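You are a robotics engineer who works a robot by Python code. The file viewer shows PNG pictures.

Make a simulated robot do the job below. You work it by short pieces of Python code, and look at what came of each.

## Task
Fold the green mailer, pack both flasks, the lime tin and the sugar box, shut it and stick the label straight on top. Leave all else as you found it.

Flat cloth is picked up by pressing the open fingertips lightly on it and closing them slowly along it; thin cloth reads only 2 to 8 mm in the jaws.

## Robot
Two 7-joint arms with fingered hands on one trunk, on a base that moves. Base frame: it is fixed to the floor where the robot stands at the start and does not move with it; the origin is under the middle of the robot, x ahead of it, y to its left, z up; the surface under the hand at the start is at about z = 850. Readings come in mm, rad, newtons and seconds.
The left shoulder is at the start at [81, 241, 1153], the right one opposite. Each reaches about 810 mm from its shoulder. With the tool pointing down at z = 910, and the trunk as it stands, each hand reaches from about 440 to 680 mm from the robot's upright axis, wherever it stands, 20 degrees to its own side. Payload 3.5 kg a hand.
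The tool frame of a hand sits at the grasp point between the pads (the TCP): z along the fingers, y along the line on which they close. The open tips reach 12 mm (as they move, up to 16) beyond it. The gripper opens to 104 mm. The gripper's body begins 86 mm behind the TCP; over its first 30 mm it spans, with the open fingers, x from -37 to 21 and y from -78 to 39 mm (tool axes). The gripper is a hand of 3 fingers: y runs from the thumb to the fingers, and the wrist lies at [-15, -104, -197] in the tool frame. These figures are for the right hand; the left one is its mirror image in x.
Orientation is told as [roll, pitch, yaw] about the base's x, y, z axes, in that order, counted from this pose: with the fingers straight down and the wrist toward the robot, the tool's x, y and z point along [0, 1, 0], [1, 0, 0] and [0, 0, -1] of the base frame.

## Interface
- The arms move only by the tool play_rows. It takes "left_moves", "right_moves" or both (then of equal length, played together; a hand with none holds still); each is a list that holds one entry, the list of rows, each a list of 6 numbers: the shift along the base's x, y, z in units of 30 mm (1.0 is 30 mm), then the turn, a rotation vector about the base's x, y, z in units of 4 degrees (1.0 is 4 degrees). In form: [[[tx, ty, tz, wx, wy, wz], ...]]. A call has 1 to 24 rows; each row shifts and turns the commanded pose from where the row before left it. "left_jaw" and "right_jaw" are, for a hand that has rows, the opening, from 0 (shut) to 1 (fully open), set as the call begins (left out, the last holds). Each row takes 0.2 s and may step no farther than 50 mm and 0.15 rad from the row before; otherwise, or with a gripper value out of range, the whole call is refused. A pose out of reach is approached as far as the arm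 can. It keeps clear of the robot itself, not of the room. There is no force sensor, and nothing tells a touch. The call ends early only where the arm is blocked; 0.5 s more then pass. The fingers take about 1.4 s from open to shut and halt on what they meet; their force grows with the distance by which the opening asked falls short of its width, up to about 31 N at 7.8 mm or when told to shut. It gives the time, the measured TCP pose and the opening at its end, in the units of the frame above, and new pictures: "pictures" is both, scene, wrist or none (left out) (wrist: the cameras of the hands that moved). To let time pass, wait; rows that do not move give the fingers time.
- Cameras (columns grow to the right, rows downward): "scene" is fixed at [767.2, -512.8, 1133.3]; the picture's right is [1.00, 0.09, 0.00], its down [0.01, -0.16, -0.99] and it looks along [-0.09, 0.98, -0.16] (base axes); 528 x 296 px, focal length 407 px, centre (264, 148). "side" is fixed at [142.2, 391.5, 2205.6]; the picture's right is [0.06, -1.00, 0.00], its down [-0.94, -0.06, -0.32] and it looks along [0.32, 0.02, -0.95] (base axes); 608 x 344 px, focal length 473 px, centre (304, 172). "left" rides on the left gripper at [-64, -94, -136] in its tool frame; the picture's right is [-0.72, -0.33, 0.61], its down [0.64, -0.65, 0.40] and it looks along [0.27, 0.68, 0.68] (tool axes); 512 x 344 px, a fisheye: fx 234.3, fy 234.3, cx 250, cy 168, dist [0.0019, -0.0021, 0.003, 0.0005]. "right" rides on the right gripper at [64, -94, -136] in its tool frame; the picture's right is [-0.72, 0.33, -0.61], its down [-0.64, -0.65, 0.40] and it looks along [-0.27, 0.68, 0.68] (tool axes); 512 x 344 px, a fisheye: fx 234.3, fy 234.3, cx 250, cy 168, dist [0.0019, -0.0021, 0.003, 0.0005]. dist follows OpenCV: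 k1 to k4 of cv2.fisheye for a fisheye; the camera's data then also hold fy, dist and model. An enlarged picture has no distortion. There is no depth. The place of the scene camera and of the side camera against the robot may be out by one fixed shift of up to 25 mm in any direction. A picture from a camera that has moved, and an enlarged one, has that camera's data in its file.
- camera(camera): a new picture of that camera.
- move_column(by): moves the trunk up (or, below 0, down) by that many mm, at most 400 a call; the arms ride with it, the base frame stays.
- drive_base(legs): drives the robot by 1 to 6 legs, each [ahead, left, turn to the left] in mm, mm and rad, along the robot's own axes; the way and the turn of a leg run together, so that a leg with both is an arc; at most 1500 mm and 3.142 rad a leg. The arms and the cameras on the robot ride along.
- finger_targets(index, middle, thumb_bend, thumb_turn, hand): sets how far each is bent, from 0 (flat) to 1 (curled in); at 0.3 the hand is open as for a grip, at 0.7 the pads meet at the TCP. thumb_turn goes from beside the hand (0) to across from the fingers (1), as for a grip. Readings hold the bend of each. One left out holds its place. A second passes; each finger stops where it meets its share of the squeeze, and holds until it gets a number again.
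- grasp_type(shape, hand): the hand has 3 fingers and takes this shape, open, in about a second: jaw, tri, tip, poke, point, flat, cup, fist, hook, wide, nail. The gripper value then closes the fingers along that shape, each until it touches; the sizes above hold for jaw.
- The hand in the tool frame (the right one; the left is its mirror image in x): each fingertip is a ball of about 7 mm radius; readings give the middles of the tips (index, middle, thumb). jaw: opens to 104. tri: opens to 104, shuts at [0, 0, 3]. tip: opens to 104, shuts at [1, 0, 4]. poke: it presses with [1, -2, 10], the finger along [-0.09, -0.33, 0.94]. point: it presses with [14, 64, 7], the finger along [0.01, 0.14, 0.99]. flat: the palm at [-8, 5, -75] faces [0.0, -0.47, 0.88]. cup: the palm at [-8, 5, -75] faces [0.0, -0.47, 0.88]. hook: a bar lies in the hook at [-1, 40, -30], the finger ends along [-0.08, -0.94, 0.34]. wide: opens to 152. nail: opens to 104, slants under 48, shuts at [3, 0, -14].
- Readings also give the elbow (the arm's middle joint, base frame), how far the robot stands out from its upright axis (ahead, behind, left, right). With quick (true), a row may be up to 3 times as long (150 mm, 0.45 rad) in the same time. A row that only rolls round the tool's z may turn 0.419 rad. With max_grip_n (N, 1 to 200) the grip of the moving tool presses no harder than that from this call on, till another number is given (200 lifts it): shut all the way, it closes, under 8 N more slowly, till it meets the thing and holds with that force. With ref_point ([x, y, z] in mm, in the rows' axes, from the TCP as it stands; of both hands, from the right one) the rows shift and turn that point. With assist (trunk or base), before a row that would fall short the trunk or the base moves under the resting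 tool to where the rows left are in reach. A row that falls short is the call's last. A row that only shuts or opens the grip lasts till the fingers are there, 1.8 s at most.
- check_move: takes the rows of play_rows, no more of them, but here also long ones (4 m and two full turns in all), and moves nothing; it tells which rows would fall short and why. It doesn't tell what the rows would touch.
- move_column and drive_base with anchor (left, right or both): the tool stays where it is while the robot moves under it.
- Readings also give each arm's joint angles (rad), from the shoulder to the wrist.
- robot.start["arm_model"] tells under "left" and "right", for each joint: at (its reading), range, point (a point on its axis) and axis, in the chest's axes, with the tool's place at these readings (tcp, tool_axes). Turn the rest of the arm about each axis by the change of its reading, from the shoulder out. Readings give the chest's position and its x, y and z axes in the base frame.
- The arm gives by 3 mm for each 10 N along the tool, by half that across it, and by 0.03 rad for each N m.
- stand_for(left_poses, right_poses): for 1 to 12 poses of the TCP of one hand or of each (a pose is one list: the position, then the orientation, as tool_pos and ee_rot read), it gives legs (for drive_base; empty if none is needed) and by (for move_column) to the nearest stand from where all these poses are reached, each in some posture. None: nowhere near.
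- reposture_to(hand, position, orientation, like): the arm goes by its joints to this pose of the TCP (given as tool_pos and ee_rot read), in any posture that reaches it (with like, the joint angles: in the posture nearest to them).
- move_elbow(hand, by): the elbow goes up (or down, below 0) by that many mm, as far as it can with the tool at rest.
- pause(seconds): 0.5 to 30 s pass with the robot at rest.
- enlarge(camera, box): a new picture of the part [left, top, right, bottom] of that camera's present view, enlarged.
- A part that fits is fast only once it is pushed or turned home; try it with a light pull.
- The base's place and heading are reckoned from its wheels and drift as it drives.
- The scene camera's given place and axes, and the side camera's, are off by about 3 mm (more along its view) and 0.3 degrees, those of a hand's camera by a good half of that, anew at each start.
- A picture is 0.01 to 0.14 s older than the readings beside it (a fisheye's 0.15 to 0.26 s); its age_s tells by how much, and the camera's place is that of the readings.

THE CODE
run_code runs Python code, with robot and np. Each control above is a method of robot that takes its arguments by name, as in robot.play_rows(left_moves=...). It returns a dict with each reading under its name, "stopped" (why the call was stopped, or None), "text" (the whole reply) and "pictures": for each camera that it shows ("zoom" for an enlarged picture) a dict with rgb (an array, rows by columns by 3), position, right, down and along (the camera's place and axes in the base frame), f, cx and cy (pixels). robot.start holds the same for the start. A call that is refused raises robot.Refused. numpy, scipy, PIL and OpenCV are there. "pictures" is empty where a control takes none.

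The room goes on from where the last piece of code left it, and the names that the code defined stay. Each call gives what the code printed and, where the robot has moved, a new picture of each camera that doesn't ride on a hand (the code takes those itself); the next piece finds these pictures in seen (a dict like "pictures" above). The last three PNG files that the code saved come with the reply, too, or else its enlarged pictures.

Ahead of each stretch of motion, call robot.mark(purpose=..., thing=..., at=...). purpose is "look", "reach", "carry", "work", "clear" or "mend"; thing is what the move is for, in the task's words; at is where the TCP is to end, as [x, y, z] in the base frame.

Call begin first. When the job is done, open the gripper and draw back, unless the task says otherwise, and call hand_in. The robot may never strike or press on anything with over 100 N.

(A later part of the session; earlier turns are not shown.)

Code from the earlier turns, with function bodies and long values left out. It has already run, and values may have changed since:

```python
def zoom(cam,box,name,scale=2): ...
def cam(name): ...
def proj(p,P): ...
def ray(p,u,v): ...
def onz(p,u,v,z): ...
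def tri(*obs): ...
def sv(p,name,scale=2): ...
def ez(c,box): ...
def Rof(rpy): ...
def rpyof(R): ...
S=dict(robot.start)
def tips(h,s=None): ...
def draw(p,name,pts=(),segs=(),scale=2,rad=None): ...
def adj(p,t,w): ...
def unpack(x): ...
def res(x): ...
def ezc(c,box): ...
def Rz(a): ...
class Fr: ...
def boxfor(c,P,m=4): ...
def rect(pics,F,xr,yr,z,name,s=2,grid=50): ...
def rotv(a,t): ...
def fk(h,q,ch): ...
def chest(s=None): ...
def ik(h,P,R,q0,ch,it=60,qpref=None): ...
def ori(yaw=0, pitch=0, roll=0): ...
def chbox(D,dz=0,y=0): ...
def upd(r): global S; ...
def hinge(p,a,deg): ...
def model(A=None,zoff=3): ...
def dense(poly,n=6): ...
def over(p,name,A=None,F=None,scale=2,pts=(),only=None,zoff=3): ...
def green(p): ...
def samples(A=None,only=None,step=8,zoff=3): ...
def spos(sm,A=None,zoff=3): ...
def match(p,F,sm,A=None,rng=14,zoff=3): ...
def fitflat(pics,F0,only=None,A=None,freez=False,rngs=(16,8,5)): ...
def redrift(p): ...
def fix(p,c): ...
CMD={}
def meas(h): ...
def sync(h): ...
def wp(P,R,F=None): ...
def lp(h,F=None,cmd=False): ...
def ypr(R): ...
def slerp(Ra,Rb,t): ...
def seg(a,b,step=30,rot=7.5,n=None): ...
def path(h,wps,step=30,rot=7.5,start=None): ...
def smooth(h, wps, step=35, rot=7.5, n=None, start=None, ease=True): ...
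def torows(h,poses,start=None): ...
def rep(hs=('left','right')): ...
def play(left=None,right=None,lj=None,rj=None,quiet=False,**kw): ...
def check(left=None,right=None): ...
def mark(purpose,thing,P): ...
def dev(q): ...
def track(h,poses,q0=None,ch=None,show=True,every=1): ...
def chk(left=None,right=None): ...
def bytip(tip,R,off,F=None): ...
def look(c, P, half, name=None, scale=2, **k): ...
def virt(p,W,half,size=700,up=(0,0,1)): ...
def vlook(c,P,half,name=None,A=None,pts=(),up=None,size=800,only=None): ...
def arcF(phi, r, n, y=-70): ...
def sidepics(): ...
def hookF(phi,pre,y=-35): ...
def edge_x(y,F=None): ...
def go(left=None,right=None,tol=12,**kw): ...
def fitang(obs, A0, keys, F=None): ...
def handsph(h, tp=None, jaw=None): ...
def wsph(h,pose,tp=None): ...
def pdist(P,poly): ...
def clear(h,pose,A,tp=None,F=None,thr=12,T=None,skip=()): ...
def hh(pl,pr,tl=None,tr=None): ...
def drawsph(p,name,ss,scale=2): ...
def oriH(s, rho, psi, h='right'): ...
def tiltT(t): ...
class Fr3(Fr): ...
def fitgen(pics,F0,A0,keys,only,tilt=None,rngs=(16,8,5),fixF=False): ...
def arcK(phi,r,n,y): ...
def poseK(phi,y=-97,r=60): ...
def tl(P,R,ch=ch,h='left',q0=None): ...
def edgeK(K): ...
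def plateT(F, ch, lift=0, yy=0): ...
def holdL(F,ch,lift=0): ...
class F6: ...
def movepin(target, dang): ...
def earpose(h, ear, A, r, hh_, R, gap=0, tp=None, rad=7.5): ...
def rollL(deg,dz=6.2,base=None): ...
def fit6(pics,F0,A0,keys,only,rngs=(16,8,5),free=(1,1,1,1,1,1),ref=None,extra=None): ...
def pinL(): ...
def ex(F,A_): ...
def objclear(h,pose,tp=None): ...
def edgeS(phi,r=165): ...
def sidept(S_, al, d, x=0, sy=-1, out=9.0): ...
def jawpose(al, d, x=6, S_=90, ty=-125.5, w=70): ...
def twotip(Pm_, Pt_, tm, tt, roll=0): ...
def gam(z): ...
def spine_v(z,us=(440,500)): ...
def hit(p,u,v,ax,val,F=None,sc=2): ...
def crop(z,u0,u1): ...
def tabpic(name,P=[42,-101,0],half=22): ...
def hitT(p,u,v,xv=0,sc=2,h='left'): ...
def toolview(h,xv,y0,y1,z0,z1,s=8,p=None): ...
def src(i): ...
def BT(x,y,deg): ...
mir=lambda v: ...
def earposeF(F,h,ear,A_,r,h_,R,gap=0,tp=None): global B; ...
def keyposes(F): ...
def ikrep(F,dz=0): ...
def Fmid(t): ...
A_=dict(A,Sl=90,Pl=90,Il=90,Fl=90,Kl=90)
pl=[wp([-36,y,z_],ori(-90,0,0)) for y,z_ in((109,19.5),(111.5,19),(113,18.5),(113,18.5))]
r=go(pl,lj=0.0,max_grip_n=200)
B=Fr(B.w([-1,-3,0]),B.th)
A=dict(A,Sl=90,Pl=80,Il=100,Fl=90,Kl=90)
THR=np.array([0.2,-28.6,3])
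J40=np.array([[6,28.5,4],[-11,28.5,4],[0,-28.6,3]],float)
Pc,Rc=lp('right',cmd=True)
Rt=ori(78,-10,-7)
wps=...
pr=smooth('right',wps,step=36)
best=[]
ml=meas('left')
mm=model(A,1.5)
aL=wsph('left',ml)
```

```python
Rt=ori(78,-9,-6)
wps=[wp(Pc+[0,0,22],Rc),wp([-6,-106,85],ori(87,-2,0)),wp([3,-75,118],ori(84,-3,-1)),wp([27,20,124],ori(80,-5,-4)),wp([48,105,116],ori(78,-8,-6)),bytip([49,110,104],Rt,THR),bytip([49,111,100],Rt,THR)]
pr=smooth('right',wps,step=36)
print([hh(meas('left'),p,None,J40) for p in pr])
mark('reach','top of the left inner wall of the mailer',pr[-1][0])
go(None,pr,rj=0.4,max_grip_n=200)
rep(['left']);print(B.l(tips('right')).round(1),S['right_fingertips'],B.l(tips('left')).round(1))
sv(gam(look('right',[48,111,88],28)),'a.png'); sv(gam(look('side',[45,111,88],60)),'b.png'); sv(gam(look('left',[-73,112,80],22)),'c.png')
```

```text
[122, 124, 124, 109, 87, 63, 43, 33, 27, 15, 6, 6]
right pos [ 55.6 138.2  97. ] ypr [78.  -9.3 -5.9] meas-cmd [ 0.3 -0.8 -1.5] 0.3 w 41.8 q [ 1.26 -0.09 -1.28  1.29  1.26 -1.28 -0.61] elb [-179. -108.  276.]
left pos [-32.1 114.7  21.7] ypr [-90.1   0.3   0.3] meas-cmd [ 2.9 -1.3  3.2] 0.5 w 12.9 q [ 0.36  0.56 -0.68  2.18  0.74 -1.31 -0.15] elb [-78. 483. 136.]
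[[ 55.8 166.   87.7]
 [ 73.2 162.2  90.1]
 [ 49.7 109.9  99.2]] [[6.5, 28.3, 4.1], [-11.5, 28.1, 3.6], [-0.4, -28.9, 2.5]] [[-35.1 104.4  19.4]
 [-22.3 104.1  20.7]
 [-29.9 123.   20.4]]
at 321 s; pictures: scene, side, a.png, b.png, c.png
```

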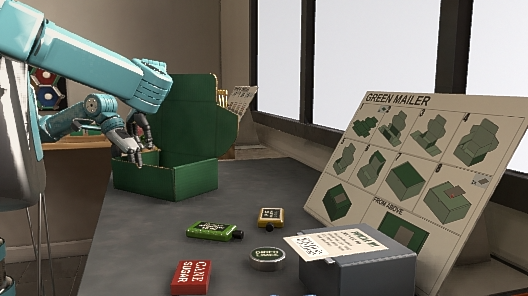

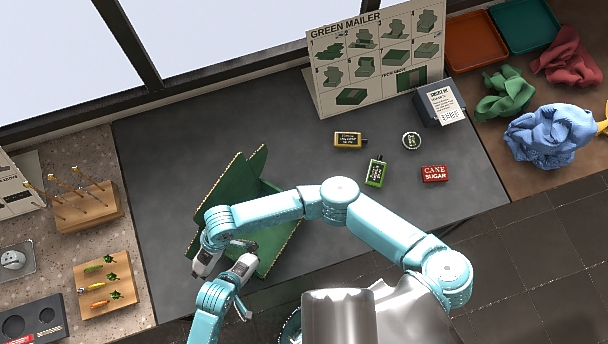

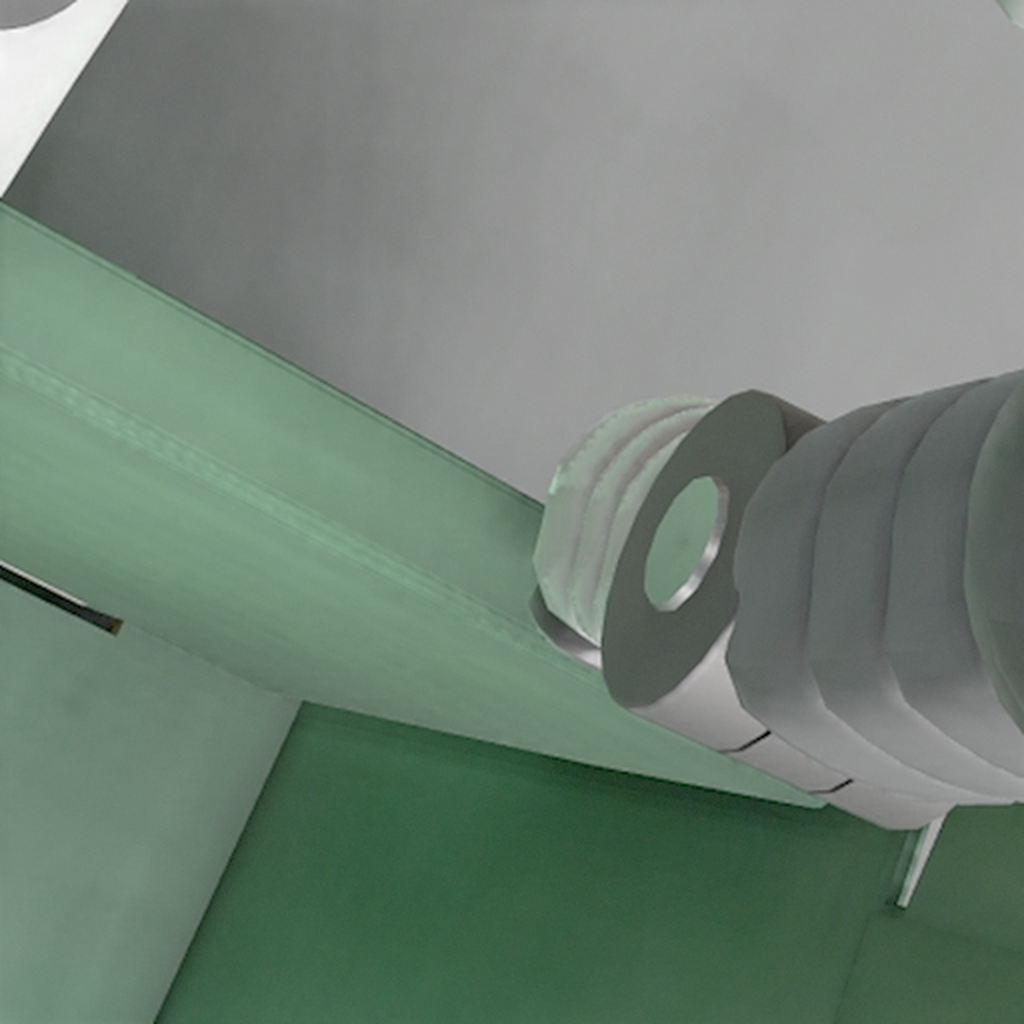

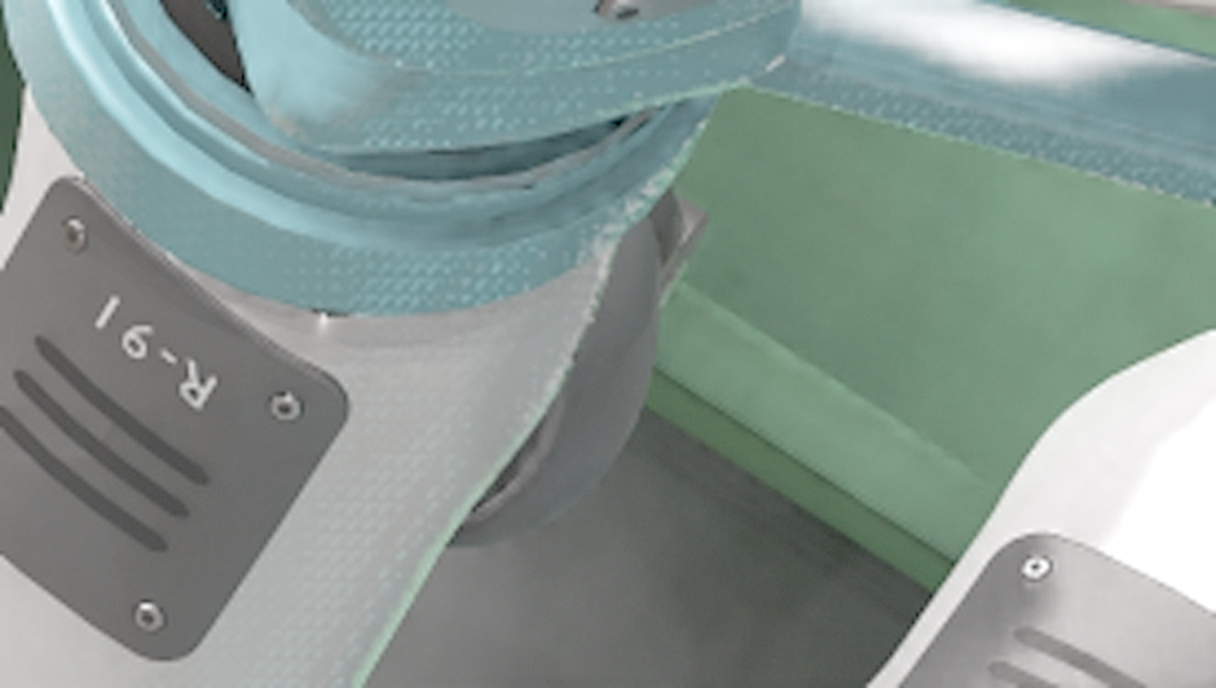

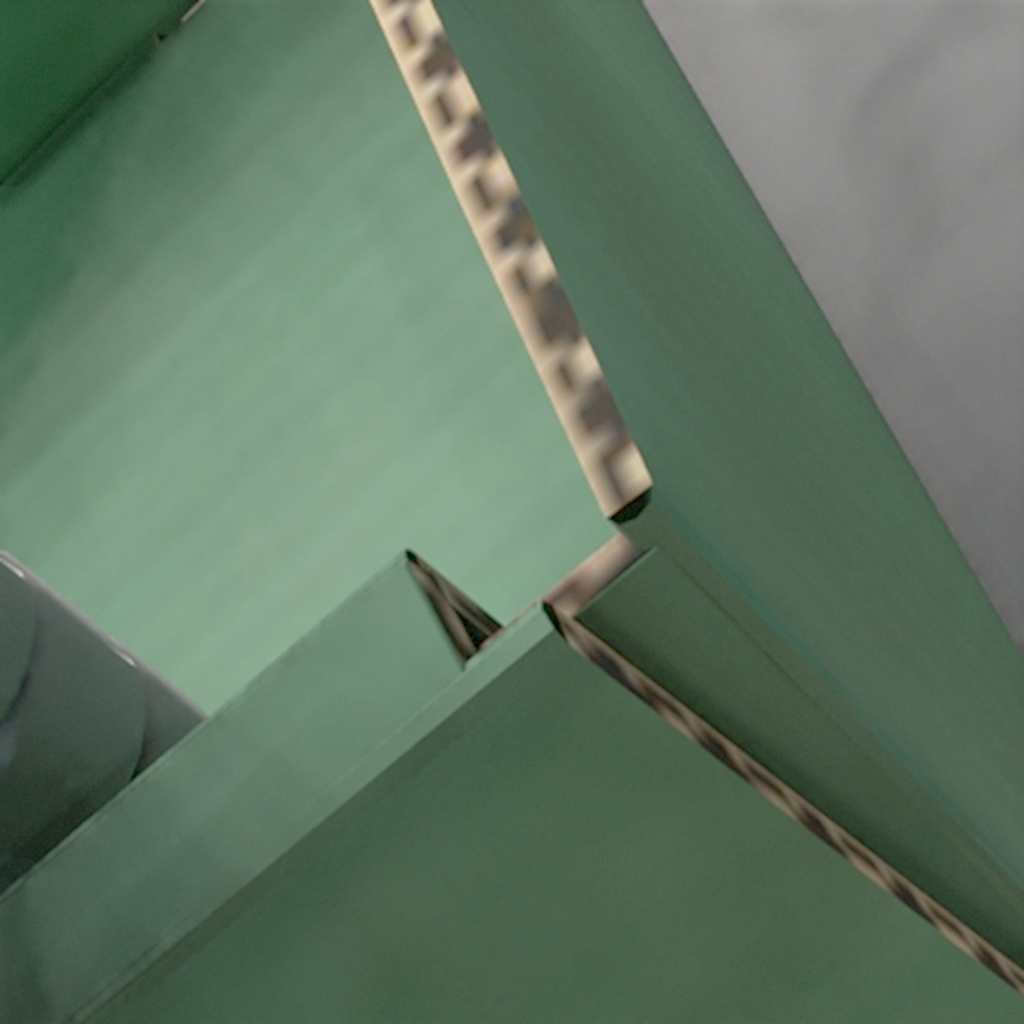

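```python
zr=look('right',[48,111,88],28)
for nm,(u,v) in dict(out1=(0,200),out2=(300,370),out3=(540,510),in1=(0,375),in2=(300,535),in3=(600,690),inend=(820,806)).items(): print(nm,hit(zr,u,v,2,84 if 'out' in nm else 85))
print(proj(zr,tips('right')[2])*2)
pics=[ezc('side',[150,200,300,340]),ezc('side',[160,130,340,300]),ezc('scene',[90,130,230,230]),ezc('scene',[130,60,260,140])]
F1,A1=fit6(pics,F6(B.o,B.R),A,['F','K'],['F','Sr','Dl','Dr','T'],rngs=(24,14,8,5),free=(1,1,0,0,0,1))
over(ezc('side',[150,130,340,320]),'a.png',A=A1,F=F1); over(ezc('scene',[80,60,280,220]),'b.png',A=A1,F=F1)
print(F1.l(tips('right')).round(1),F1.l(tips('left')).round(1))
```

```text
out1 [ 11.2 113.   84. ]
out2 [ 32.28 111.09  84.  ]
out3 [ 51.1  109.17  84.  ]
in1 [ 15.14 104.31  85.  ]
in2 [ 35.78 102.45  85.  ]
in3 [ 58.87 100.63  85.  ]
inend [77.79 99.01 85.  ]
[[658.017 499.515]]
pos [-6.9 -3.3  0. ] rot xyz [ 0.    0.   -5.34] {'F': 83.9, 'K': 85.0} n [50, 105, 62, 42] med 0.4 
[[ 46.7 174.4  87.7]
 [ 64.4 172.2  90.1]
 [ 45.8 117.9  99.2]] [[-38.2 104.6  19.4]
 [-25.4 105.4  20.7]
 [-34.7 123.6  20.4]]
at 321 s; pictures: a.png, b.png
```

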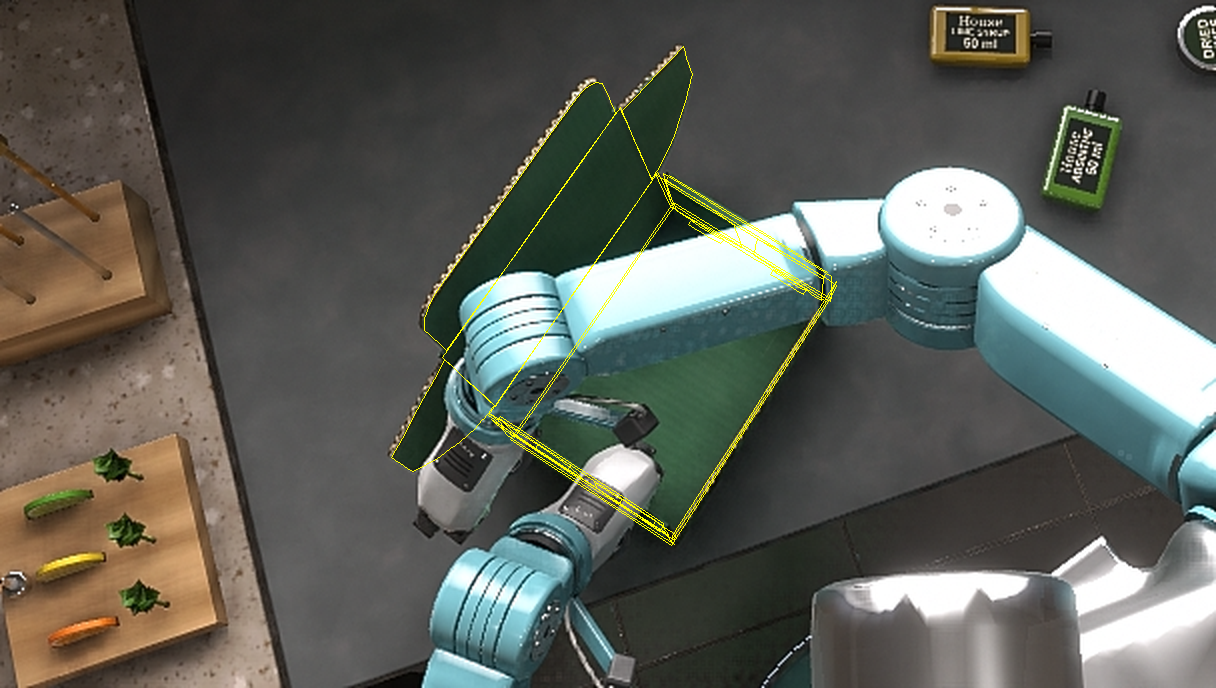

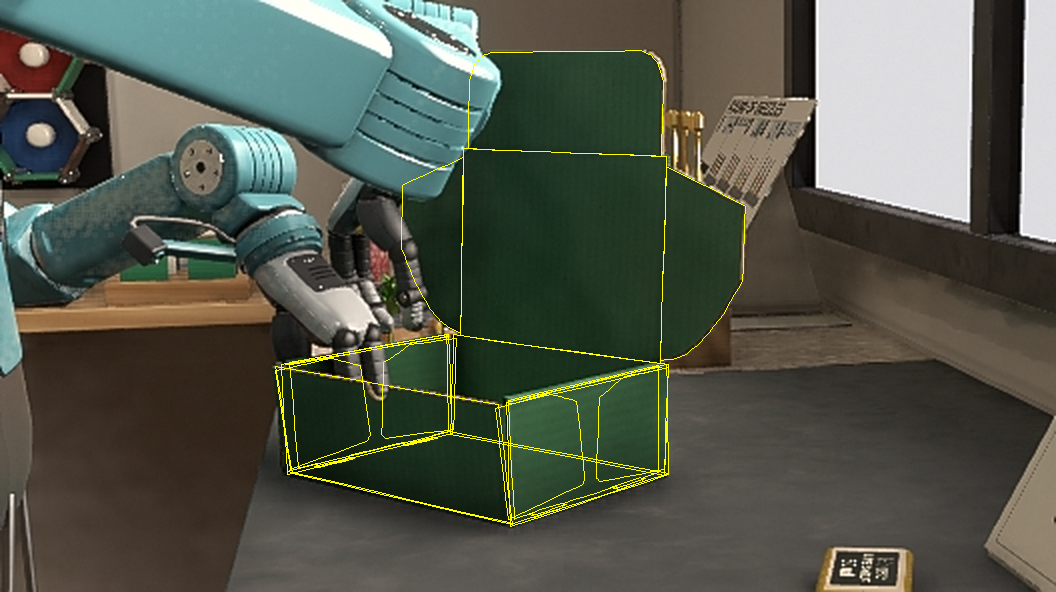

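```python
B=Fr([F1.o[0],F1.o[1],B.o[2]],F1.th)
Pc,Rc=lp('right',cmd=True)
mark('work','top of the left inner wall of the mailer',B.w(Pc+[0,-6,-13]))
w=[wp(Pc+[0,-4,-1],Rc),wp(Pc+[0,-6,-4],Rc),wp(Pc+[0,-6,-9],Rc),wp(Pc+[0,-6.5,-13],Rc)]
r=go([CMD['left']]*4,w,lj=0.0,max_grip_n=7,tol=20)
print(B.l(tips('right')).round(1),S['right_fingertips'],B.l(tips('left')).round(1))
sv(gam(look('right',[40,108,60],32)),'a.png'); sv(gam(look('scene',[30,108,30],60)),'b.png'); sv(gam(look('left',[-73,112,80],22)),'c.png')
```

```text
left pos [-36.9 114.6  19.8] ypr [-84.6   0.3   0.3] meas-cmd [ 2.2 -1.5  1.3] 0.5 w 13.3 q [ 0.36  0.56 -0.68  2.18  0.74 -1.3  -0.15] elb [-114.  473.  135.]
right pos [ 50.8 142.8  89.5] ypr [83.3 -9.4 -6.2] meas-cmd [2.1 1.9 4. ] 0.5 w 42.5 q [ 1.34 -0.06 -1.4   1.29  1.36 -1.18 -0.59] elb [-158. -130.  291.]
[[ 48.5 170.6  80.2]
 [ 66.2 168.4  82.7]
 [ 47.6 114.1  91.8]] [[6.5, 28.3, 4.1], [-11.5, 28.1, 3.6], [-0.4, -28.9, 2.5]] [[-41.1 102.7  16.7]
 [-25.8 103.5  18. ]
 [-38.3 125.   17.8]]
at 322 s; pictures: scene, side, a.png, b.png, c.png
```

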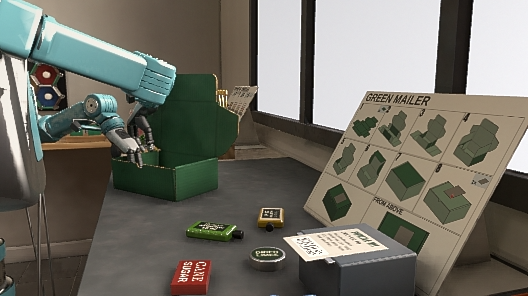

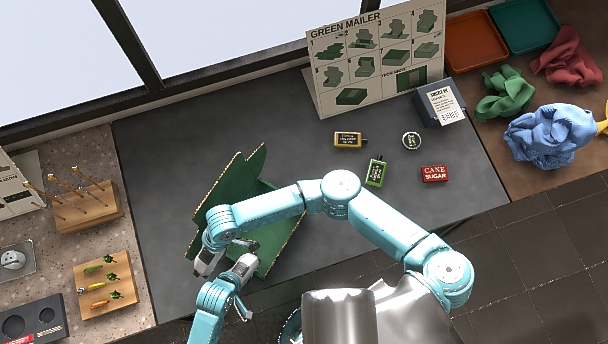

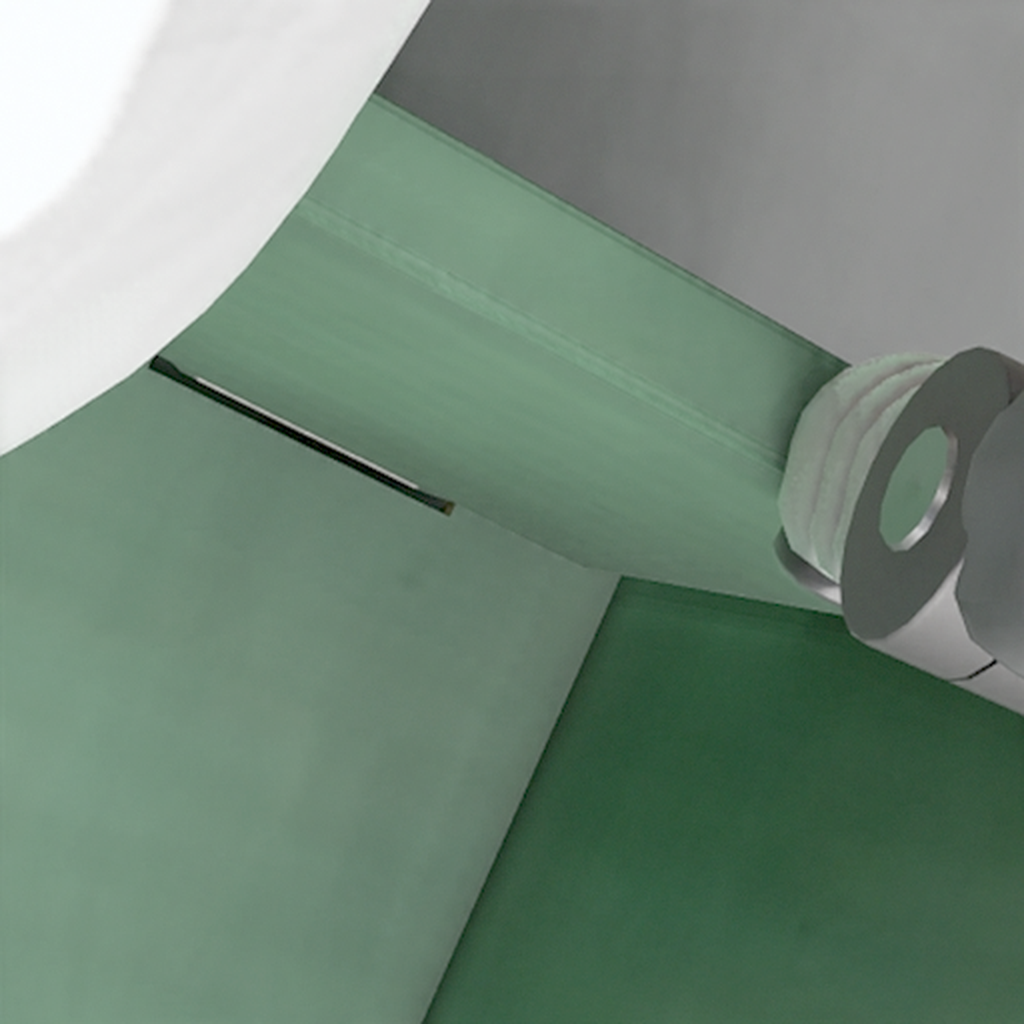

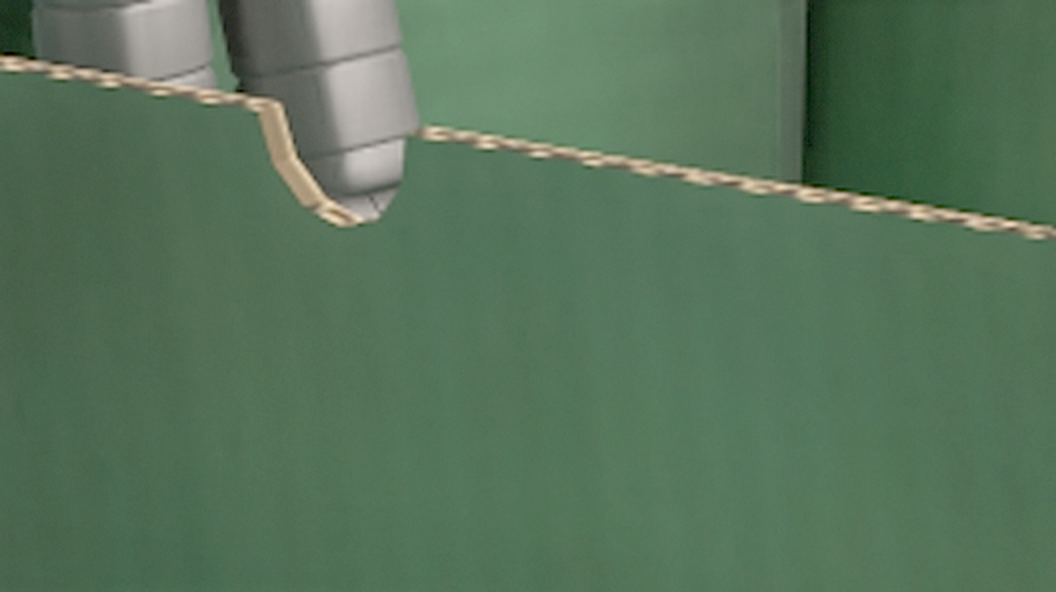

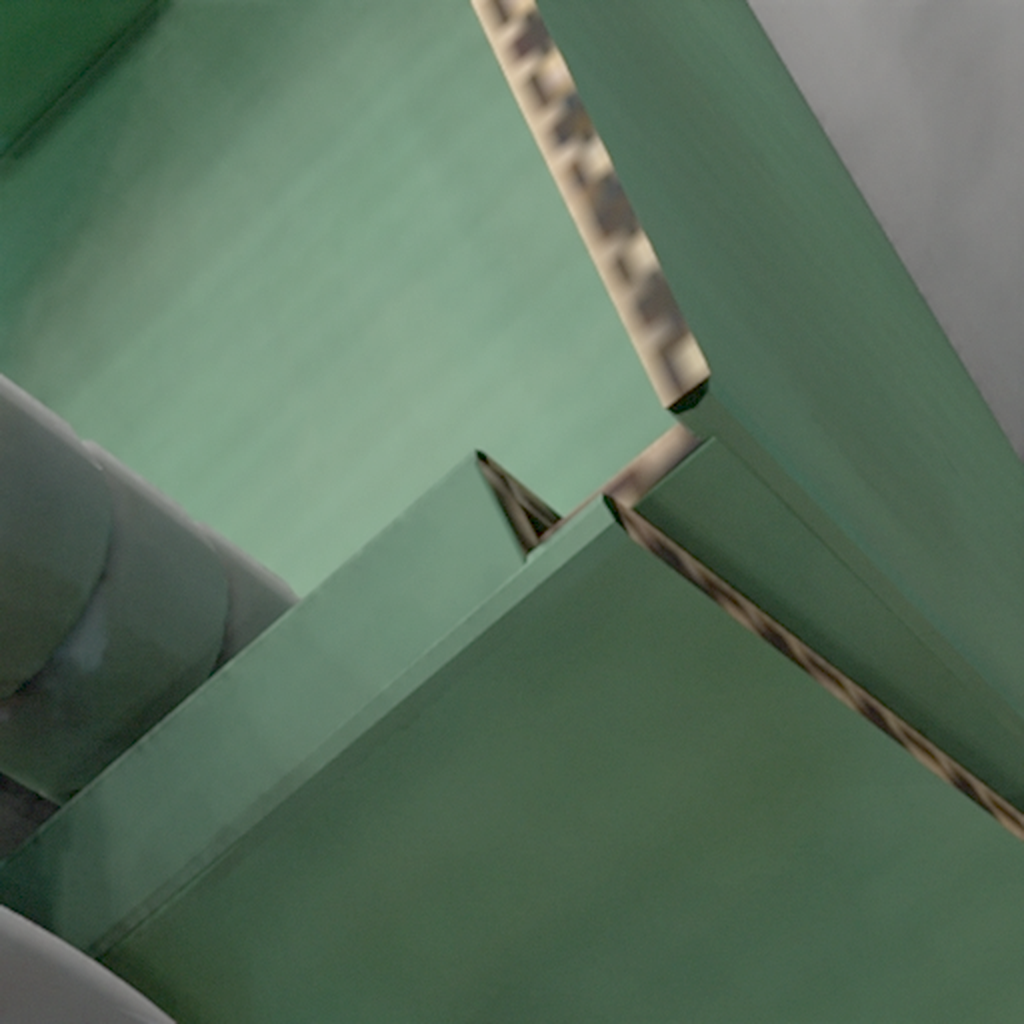

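```python
zl=look('left',[-73,112,80],22)
def spine(z,p0,p1):
    a=hit(z,*p0,2,84.3); b=hit(z,*p1,0,a[0]); d=b-a; print('spine',a,b,'len',np.hypot(d[1],d[2]).round(2),'slope',np.degrees(np.arctan2(d[2],abs(d[1]))).round(1))
spine(zl,(526,560),(475,453))
Pc,Rc=lp('right',cmd=True)
w=[wp(Pc+[0,-0.5,-3.5],Rc),wp(Pc+[0,-1,-7],Rc),wp(Pc+[0,-1,-7],Rc)]
r=go(None,w,tol=20)
print(B.l(tips('right')).round(1),S['right_fingertips'],B.l(tips('left')).round(1))
sv(gam(look('right',[40,108,60],32)),'a.png'); zl=gam(look('left',[-73,112,80],22)); sv(zl,'c.png')
```

```text
spine [-75.09 119.39  84.3 ] [-75.09 113.    85.44] len 6.49 slope 10.1
right pos [ 49.7 141.2  88.9] ypr [83.4 -9.8 -6.4] meas-cmd [ 1.1  1.3 10.4] 0.9 w 43.2 q [ 1.38 -0.06 -1.47  1.28  1.41 -1.14 -0.58] elb [-155. -132.  301.]
[[ 47.4 168.9  79.4]
 [ 65.1 166.7  81.9]
 [ 47.8 111.4  91.1]] [[6.5, 28.3, 4.1], [-11.5, 28.1, 3.6], [-1.7, -29.8, 3.1]] [[-41.8 102.8  16.3]
 [-27.1 104.   16.3]
 [-39.  125.1  17.4]]
at 323 s; pictures: scene, side, a.png, c.png
```

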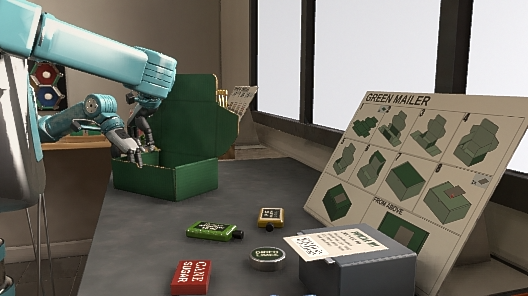

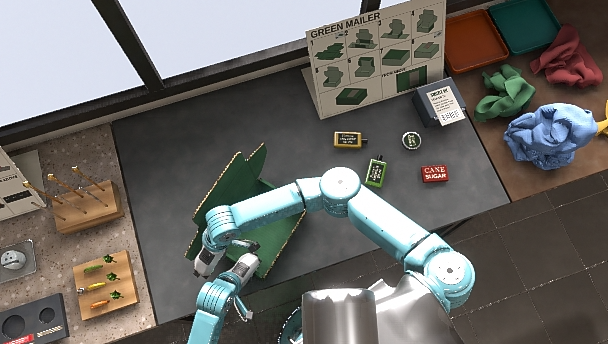

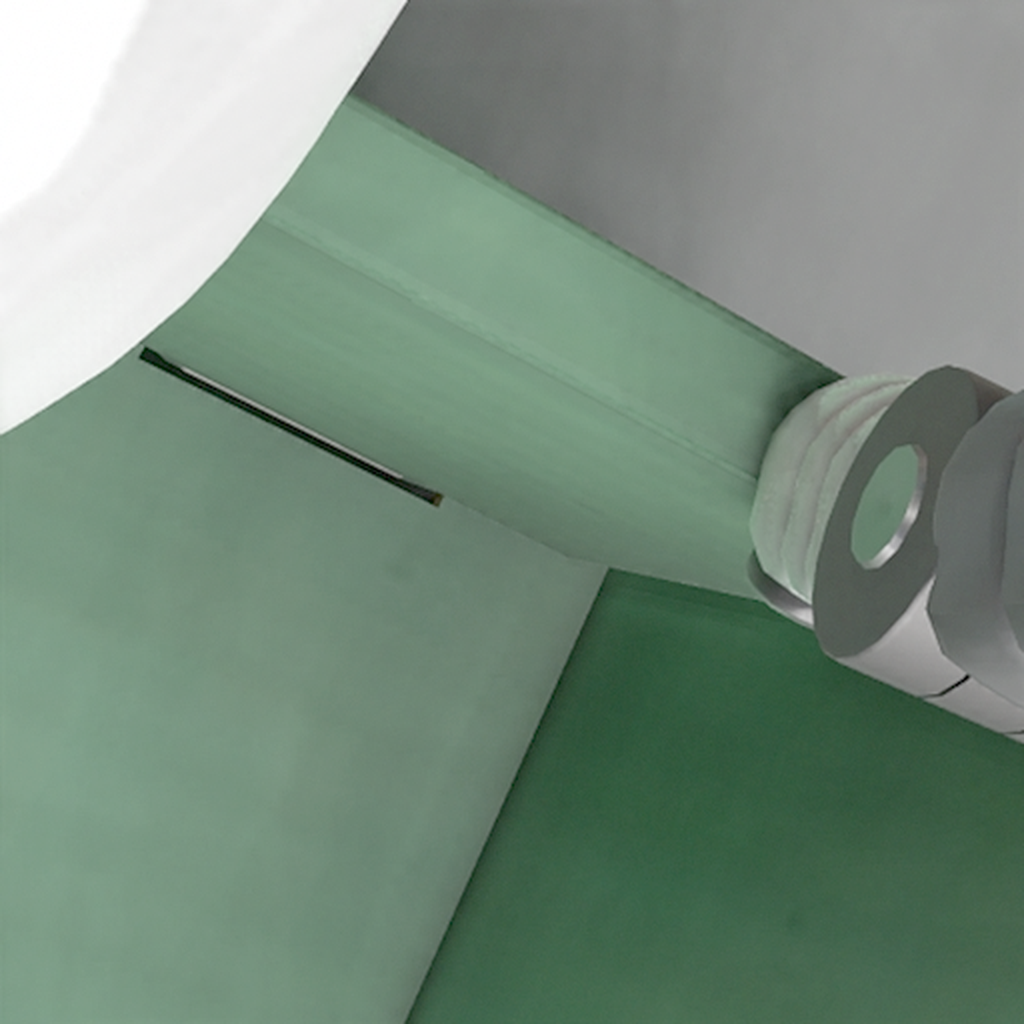

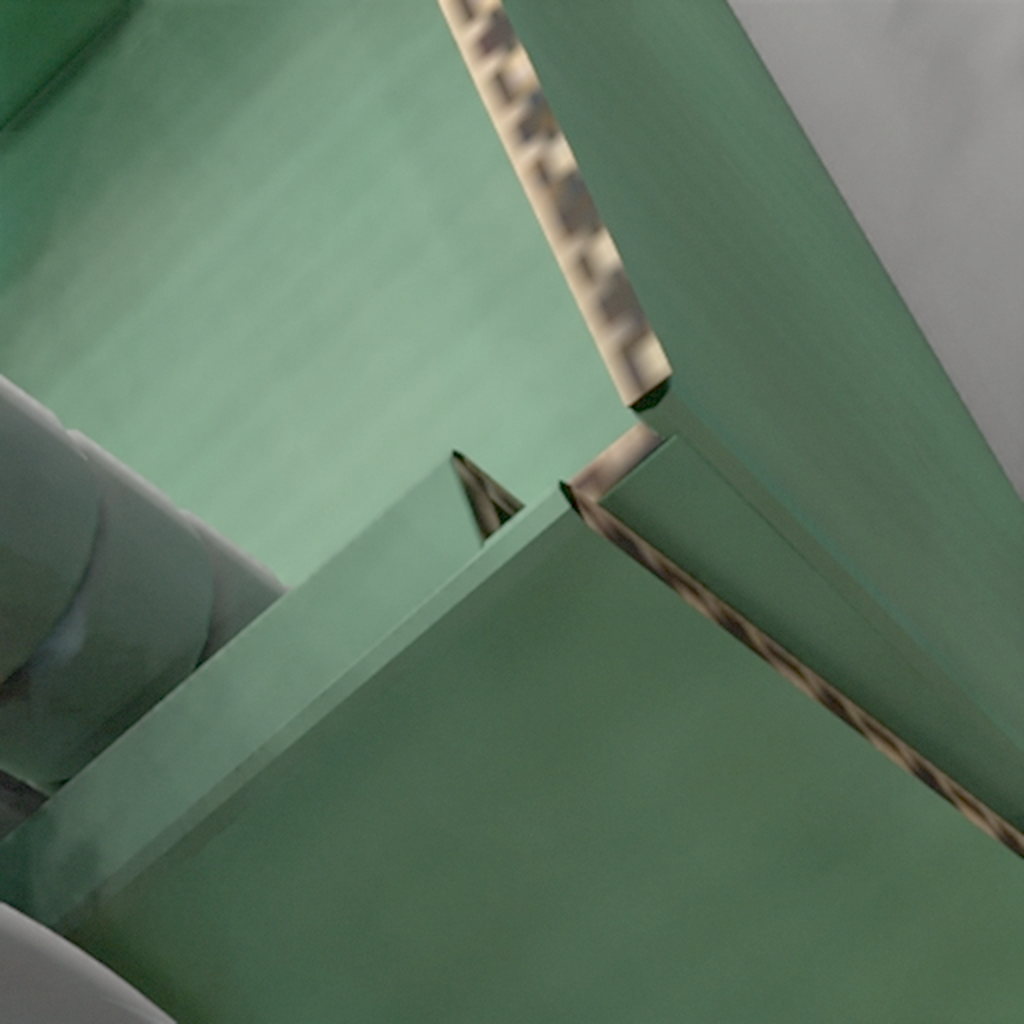

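```python
spine(zl,(484,545),(451,453))
Pc,Rc=lp('right',cmd=True)
w=[wp(Pc+[0,0.5,8],Rc),wp(Pc+[0,1,17],Rc),wp(Pc+[0,1,22],Rc)]
mark('clear','top of the left inner wall of the mailer',w[-1][0])
r=go(None,w,tol=20)
sv(gam(look('right',[40,108,60],32)),'a.png'); zl=gam(look('left',[-73,112,80],22)); sv(zl,'c.png')
```

```text
spine [-73.51 116.93  84.3 ] [-73.51 110.66  84.38] len 6.27 slope 0.7
right pos [ 50.  140.1 100.2] ypr [83.5 -9.2 -6.1] meas-cmd [ 1.3 -0.8 -0.3] 0.2 w 41.0 q [ 1.44 -0.05 -1.51  1.3   1.48 -1.11 -0.57] elb [-149. -139.  318.]
at 324 s; pictures: scene, side, a.png, c.png
```

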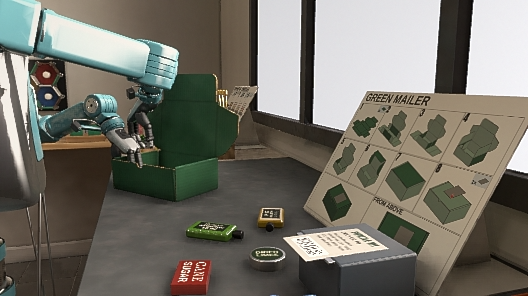

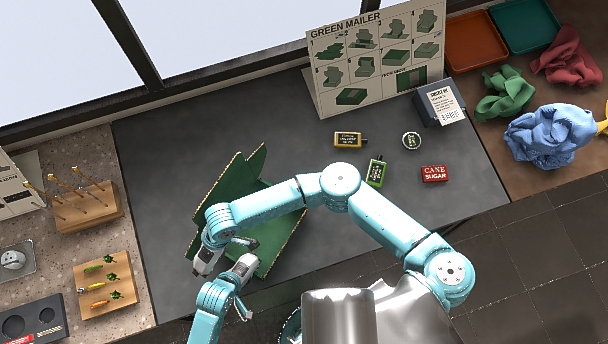

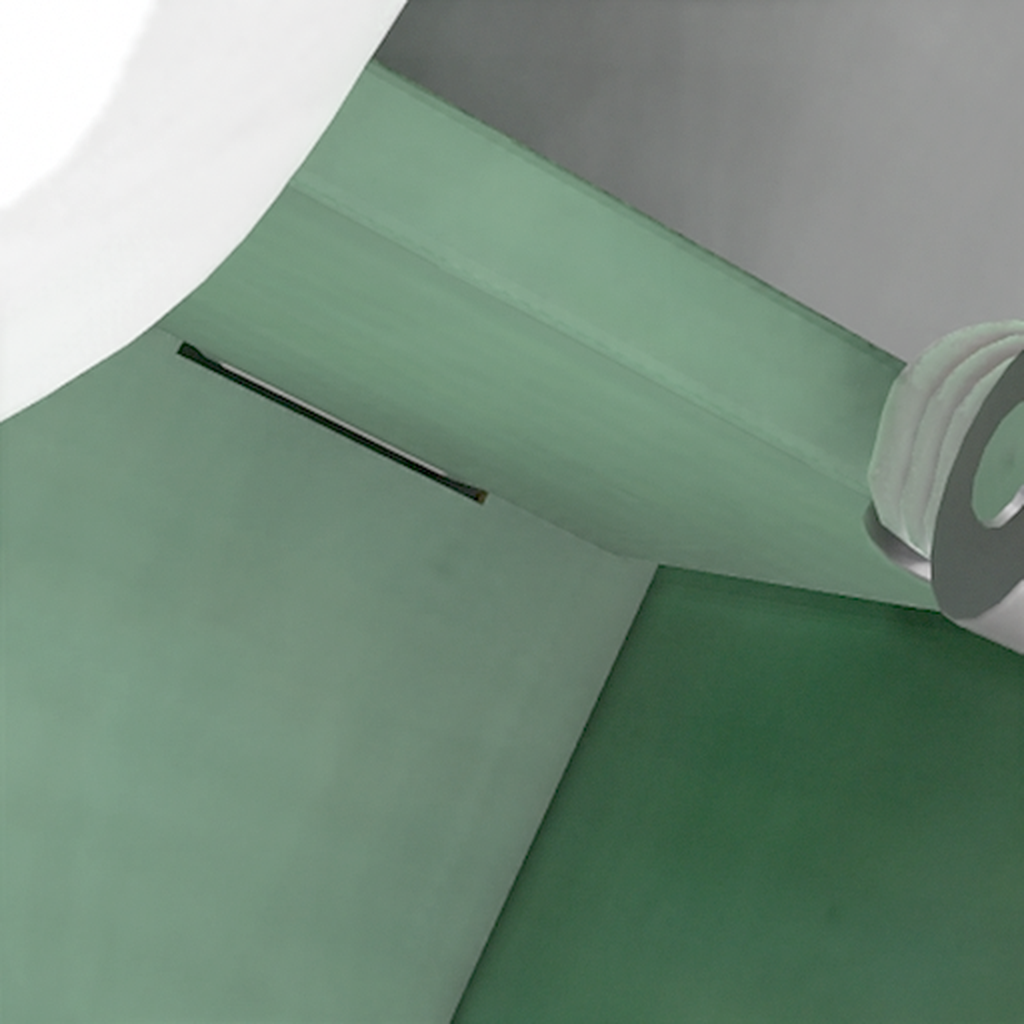

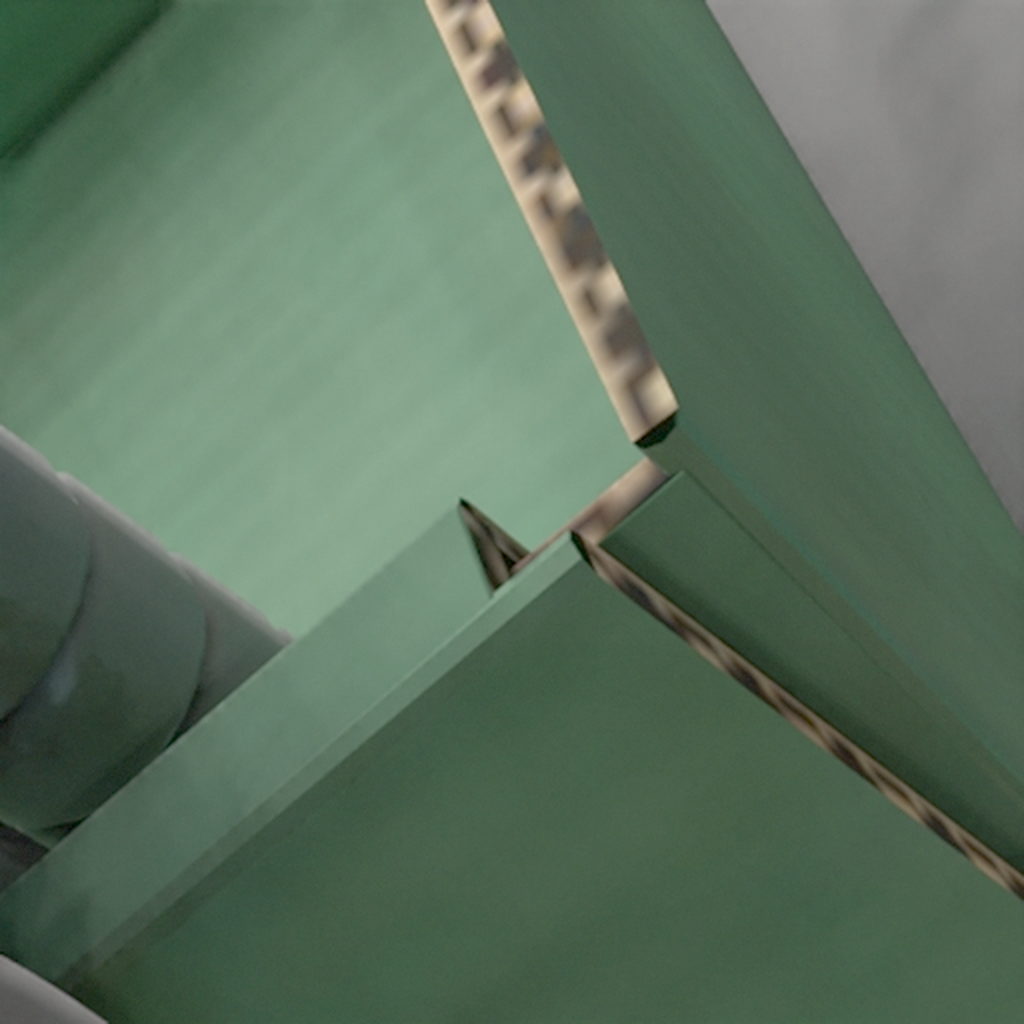

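```python
print(S['left_bend'],S['left_fingertips'])
mark('work','left inner wall of the mailer (light test of the tabs)',CMD['left'][0])
r=robot.finger_targets(index=0.585,middle=0.585,hand='left'); upd(r)
print(S['left_bend'],S['left_fingertips'])
sv(gam(look('right',[40,108,60],32)),'a.png'); zl=gam(look('left',[-73,112,80],22)); sv(zl,'c.png')
```

```text
[0.68, 0.67, 0.67, 1.0] [[-5.4, 11.4, 3.1], [9.3, 11.6, 3.2], [-0.5, -10.5, 1.9]]
[0.59, 0.58, 0.68, 1.0] [[-5.0, 23.2, 3.1], [10.0, 25.0, 3.2], [-1.0, -9.7, 2.8]]
at 326 s; pictures: scene, side, a.png, c.png
```

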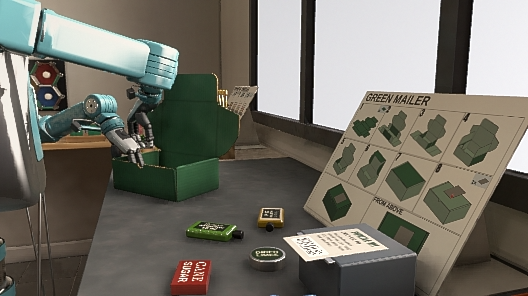

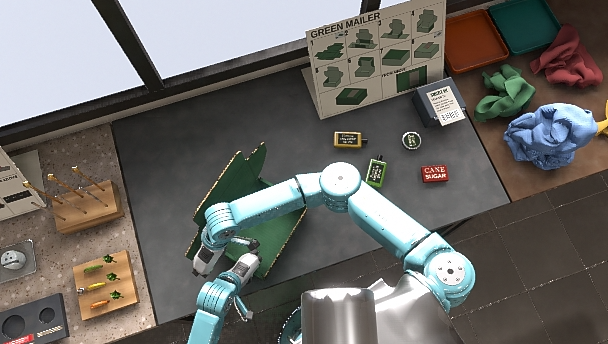

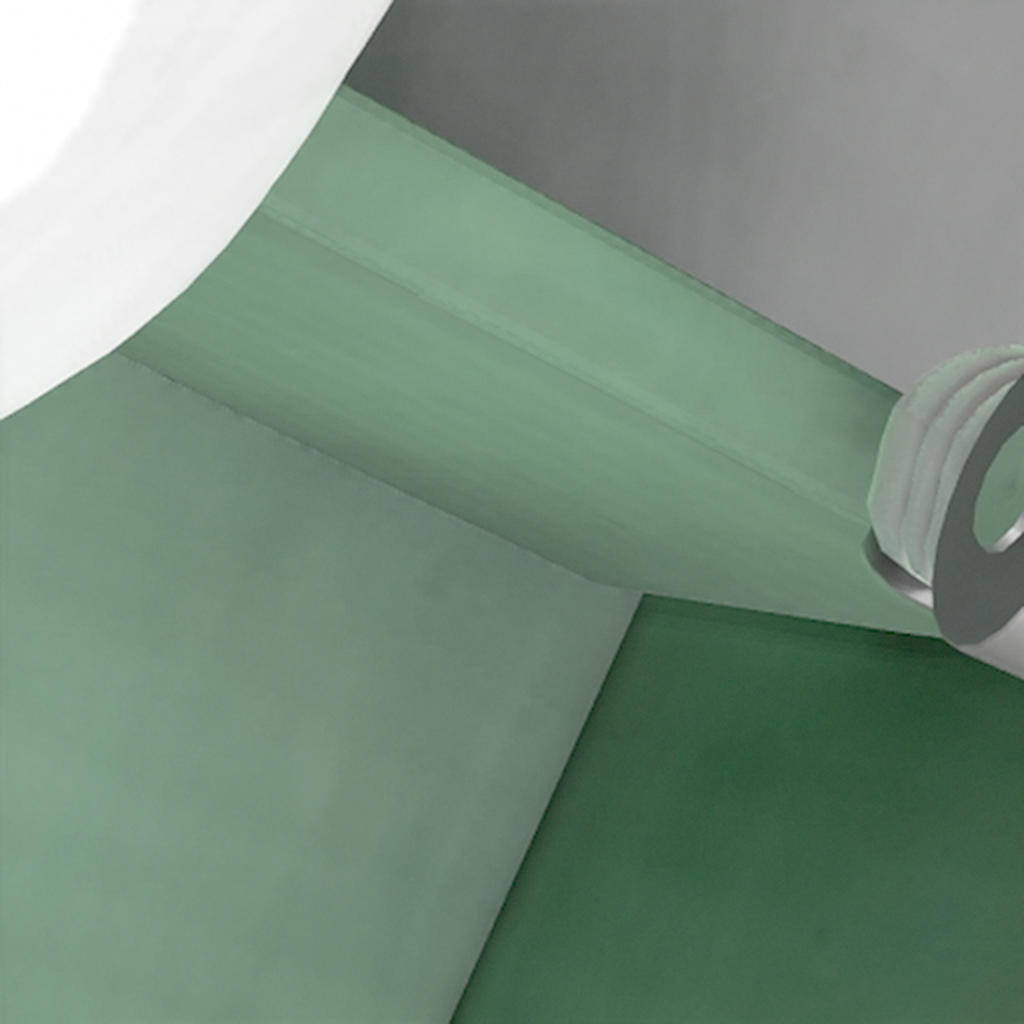

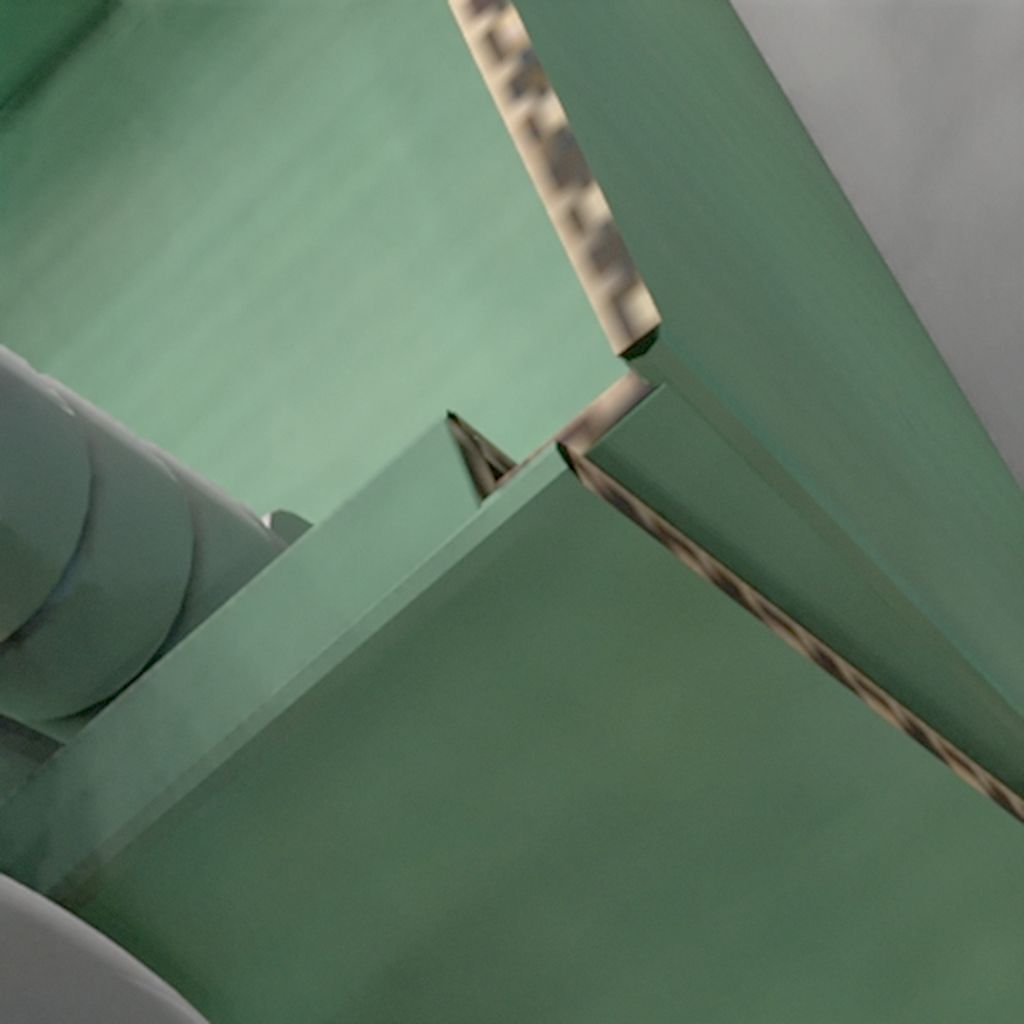

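```python
spine(zl,(482,505),(447,413))
A=dict(A,Pl=90,Il=90)
zs1=ezc('side',[325,115,465,195]); sv(zs1,'a.png')
zc1=ezc('scene',[160,190,320,296]); sv(zc1,'b.png')
zs2=ezc('side',[395,65,485,135]); sv(zs2,'c.png')
print(zs1['rgb'].shape,zc1['rgb'].shape,zs2['rgb'].shape)
```

```text
spine [-73.86 114.72  84.3 ] [-73.86 108.47  84.56] len 6.26 slope 2.4
(344, 608, 3) (296, 528, 3) (344, 608, 3)
at 326 s; pictures: a.png, b.png, c.png
```

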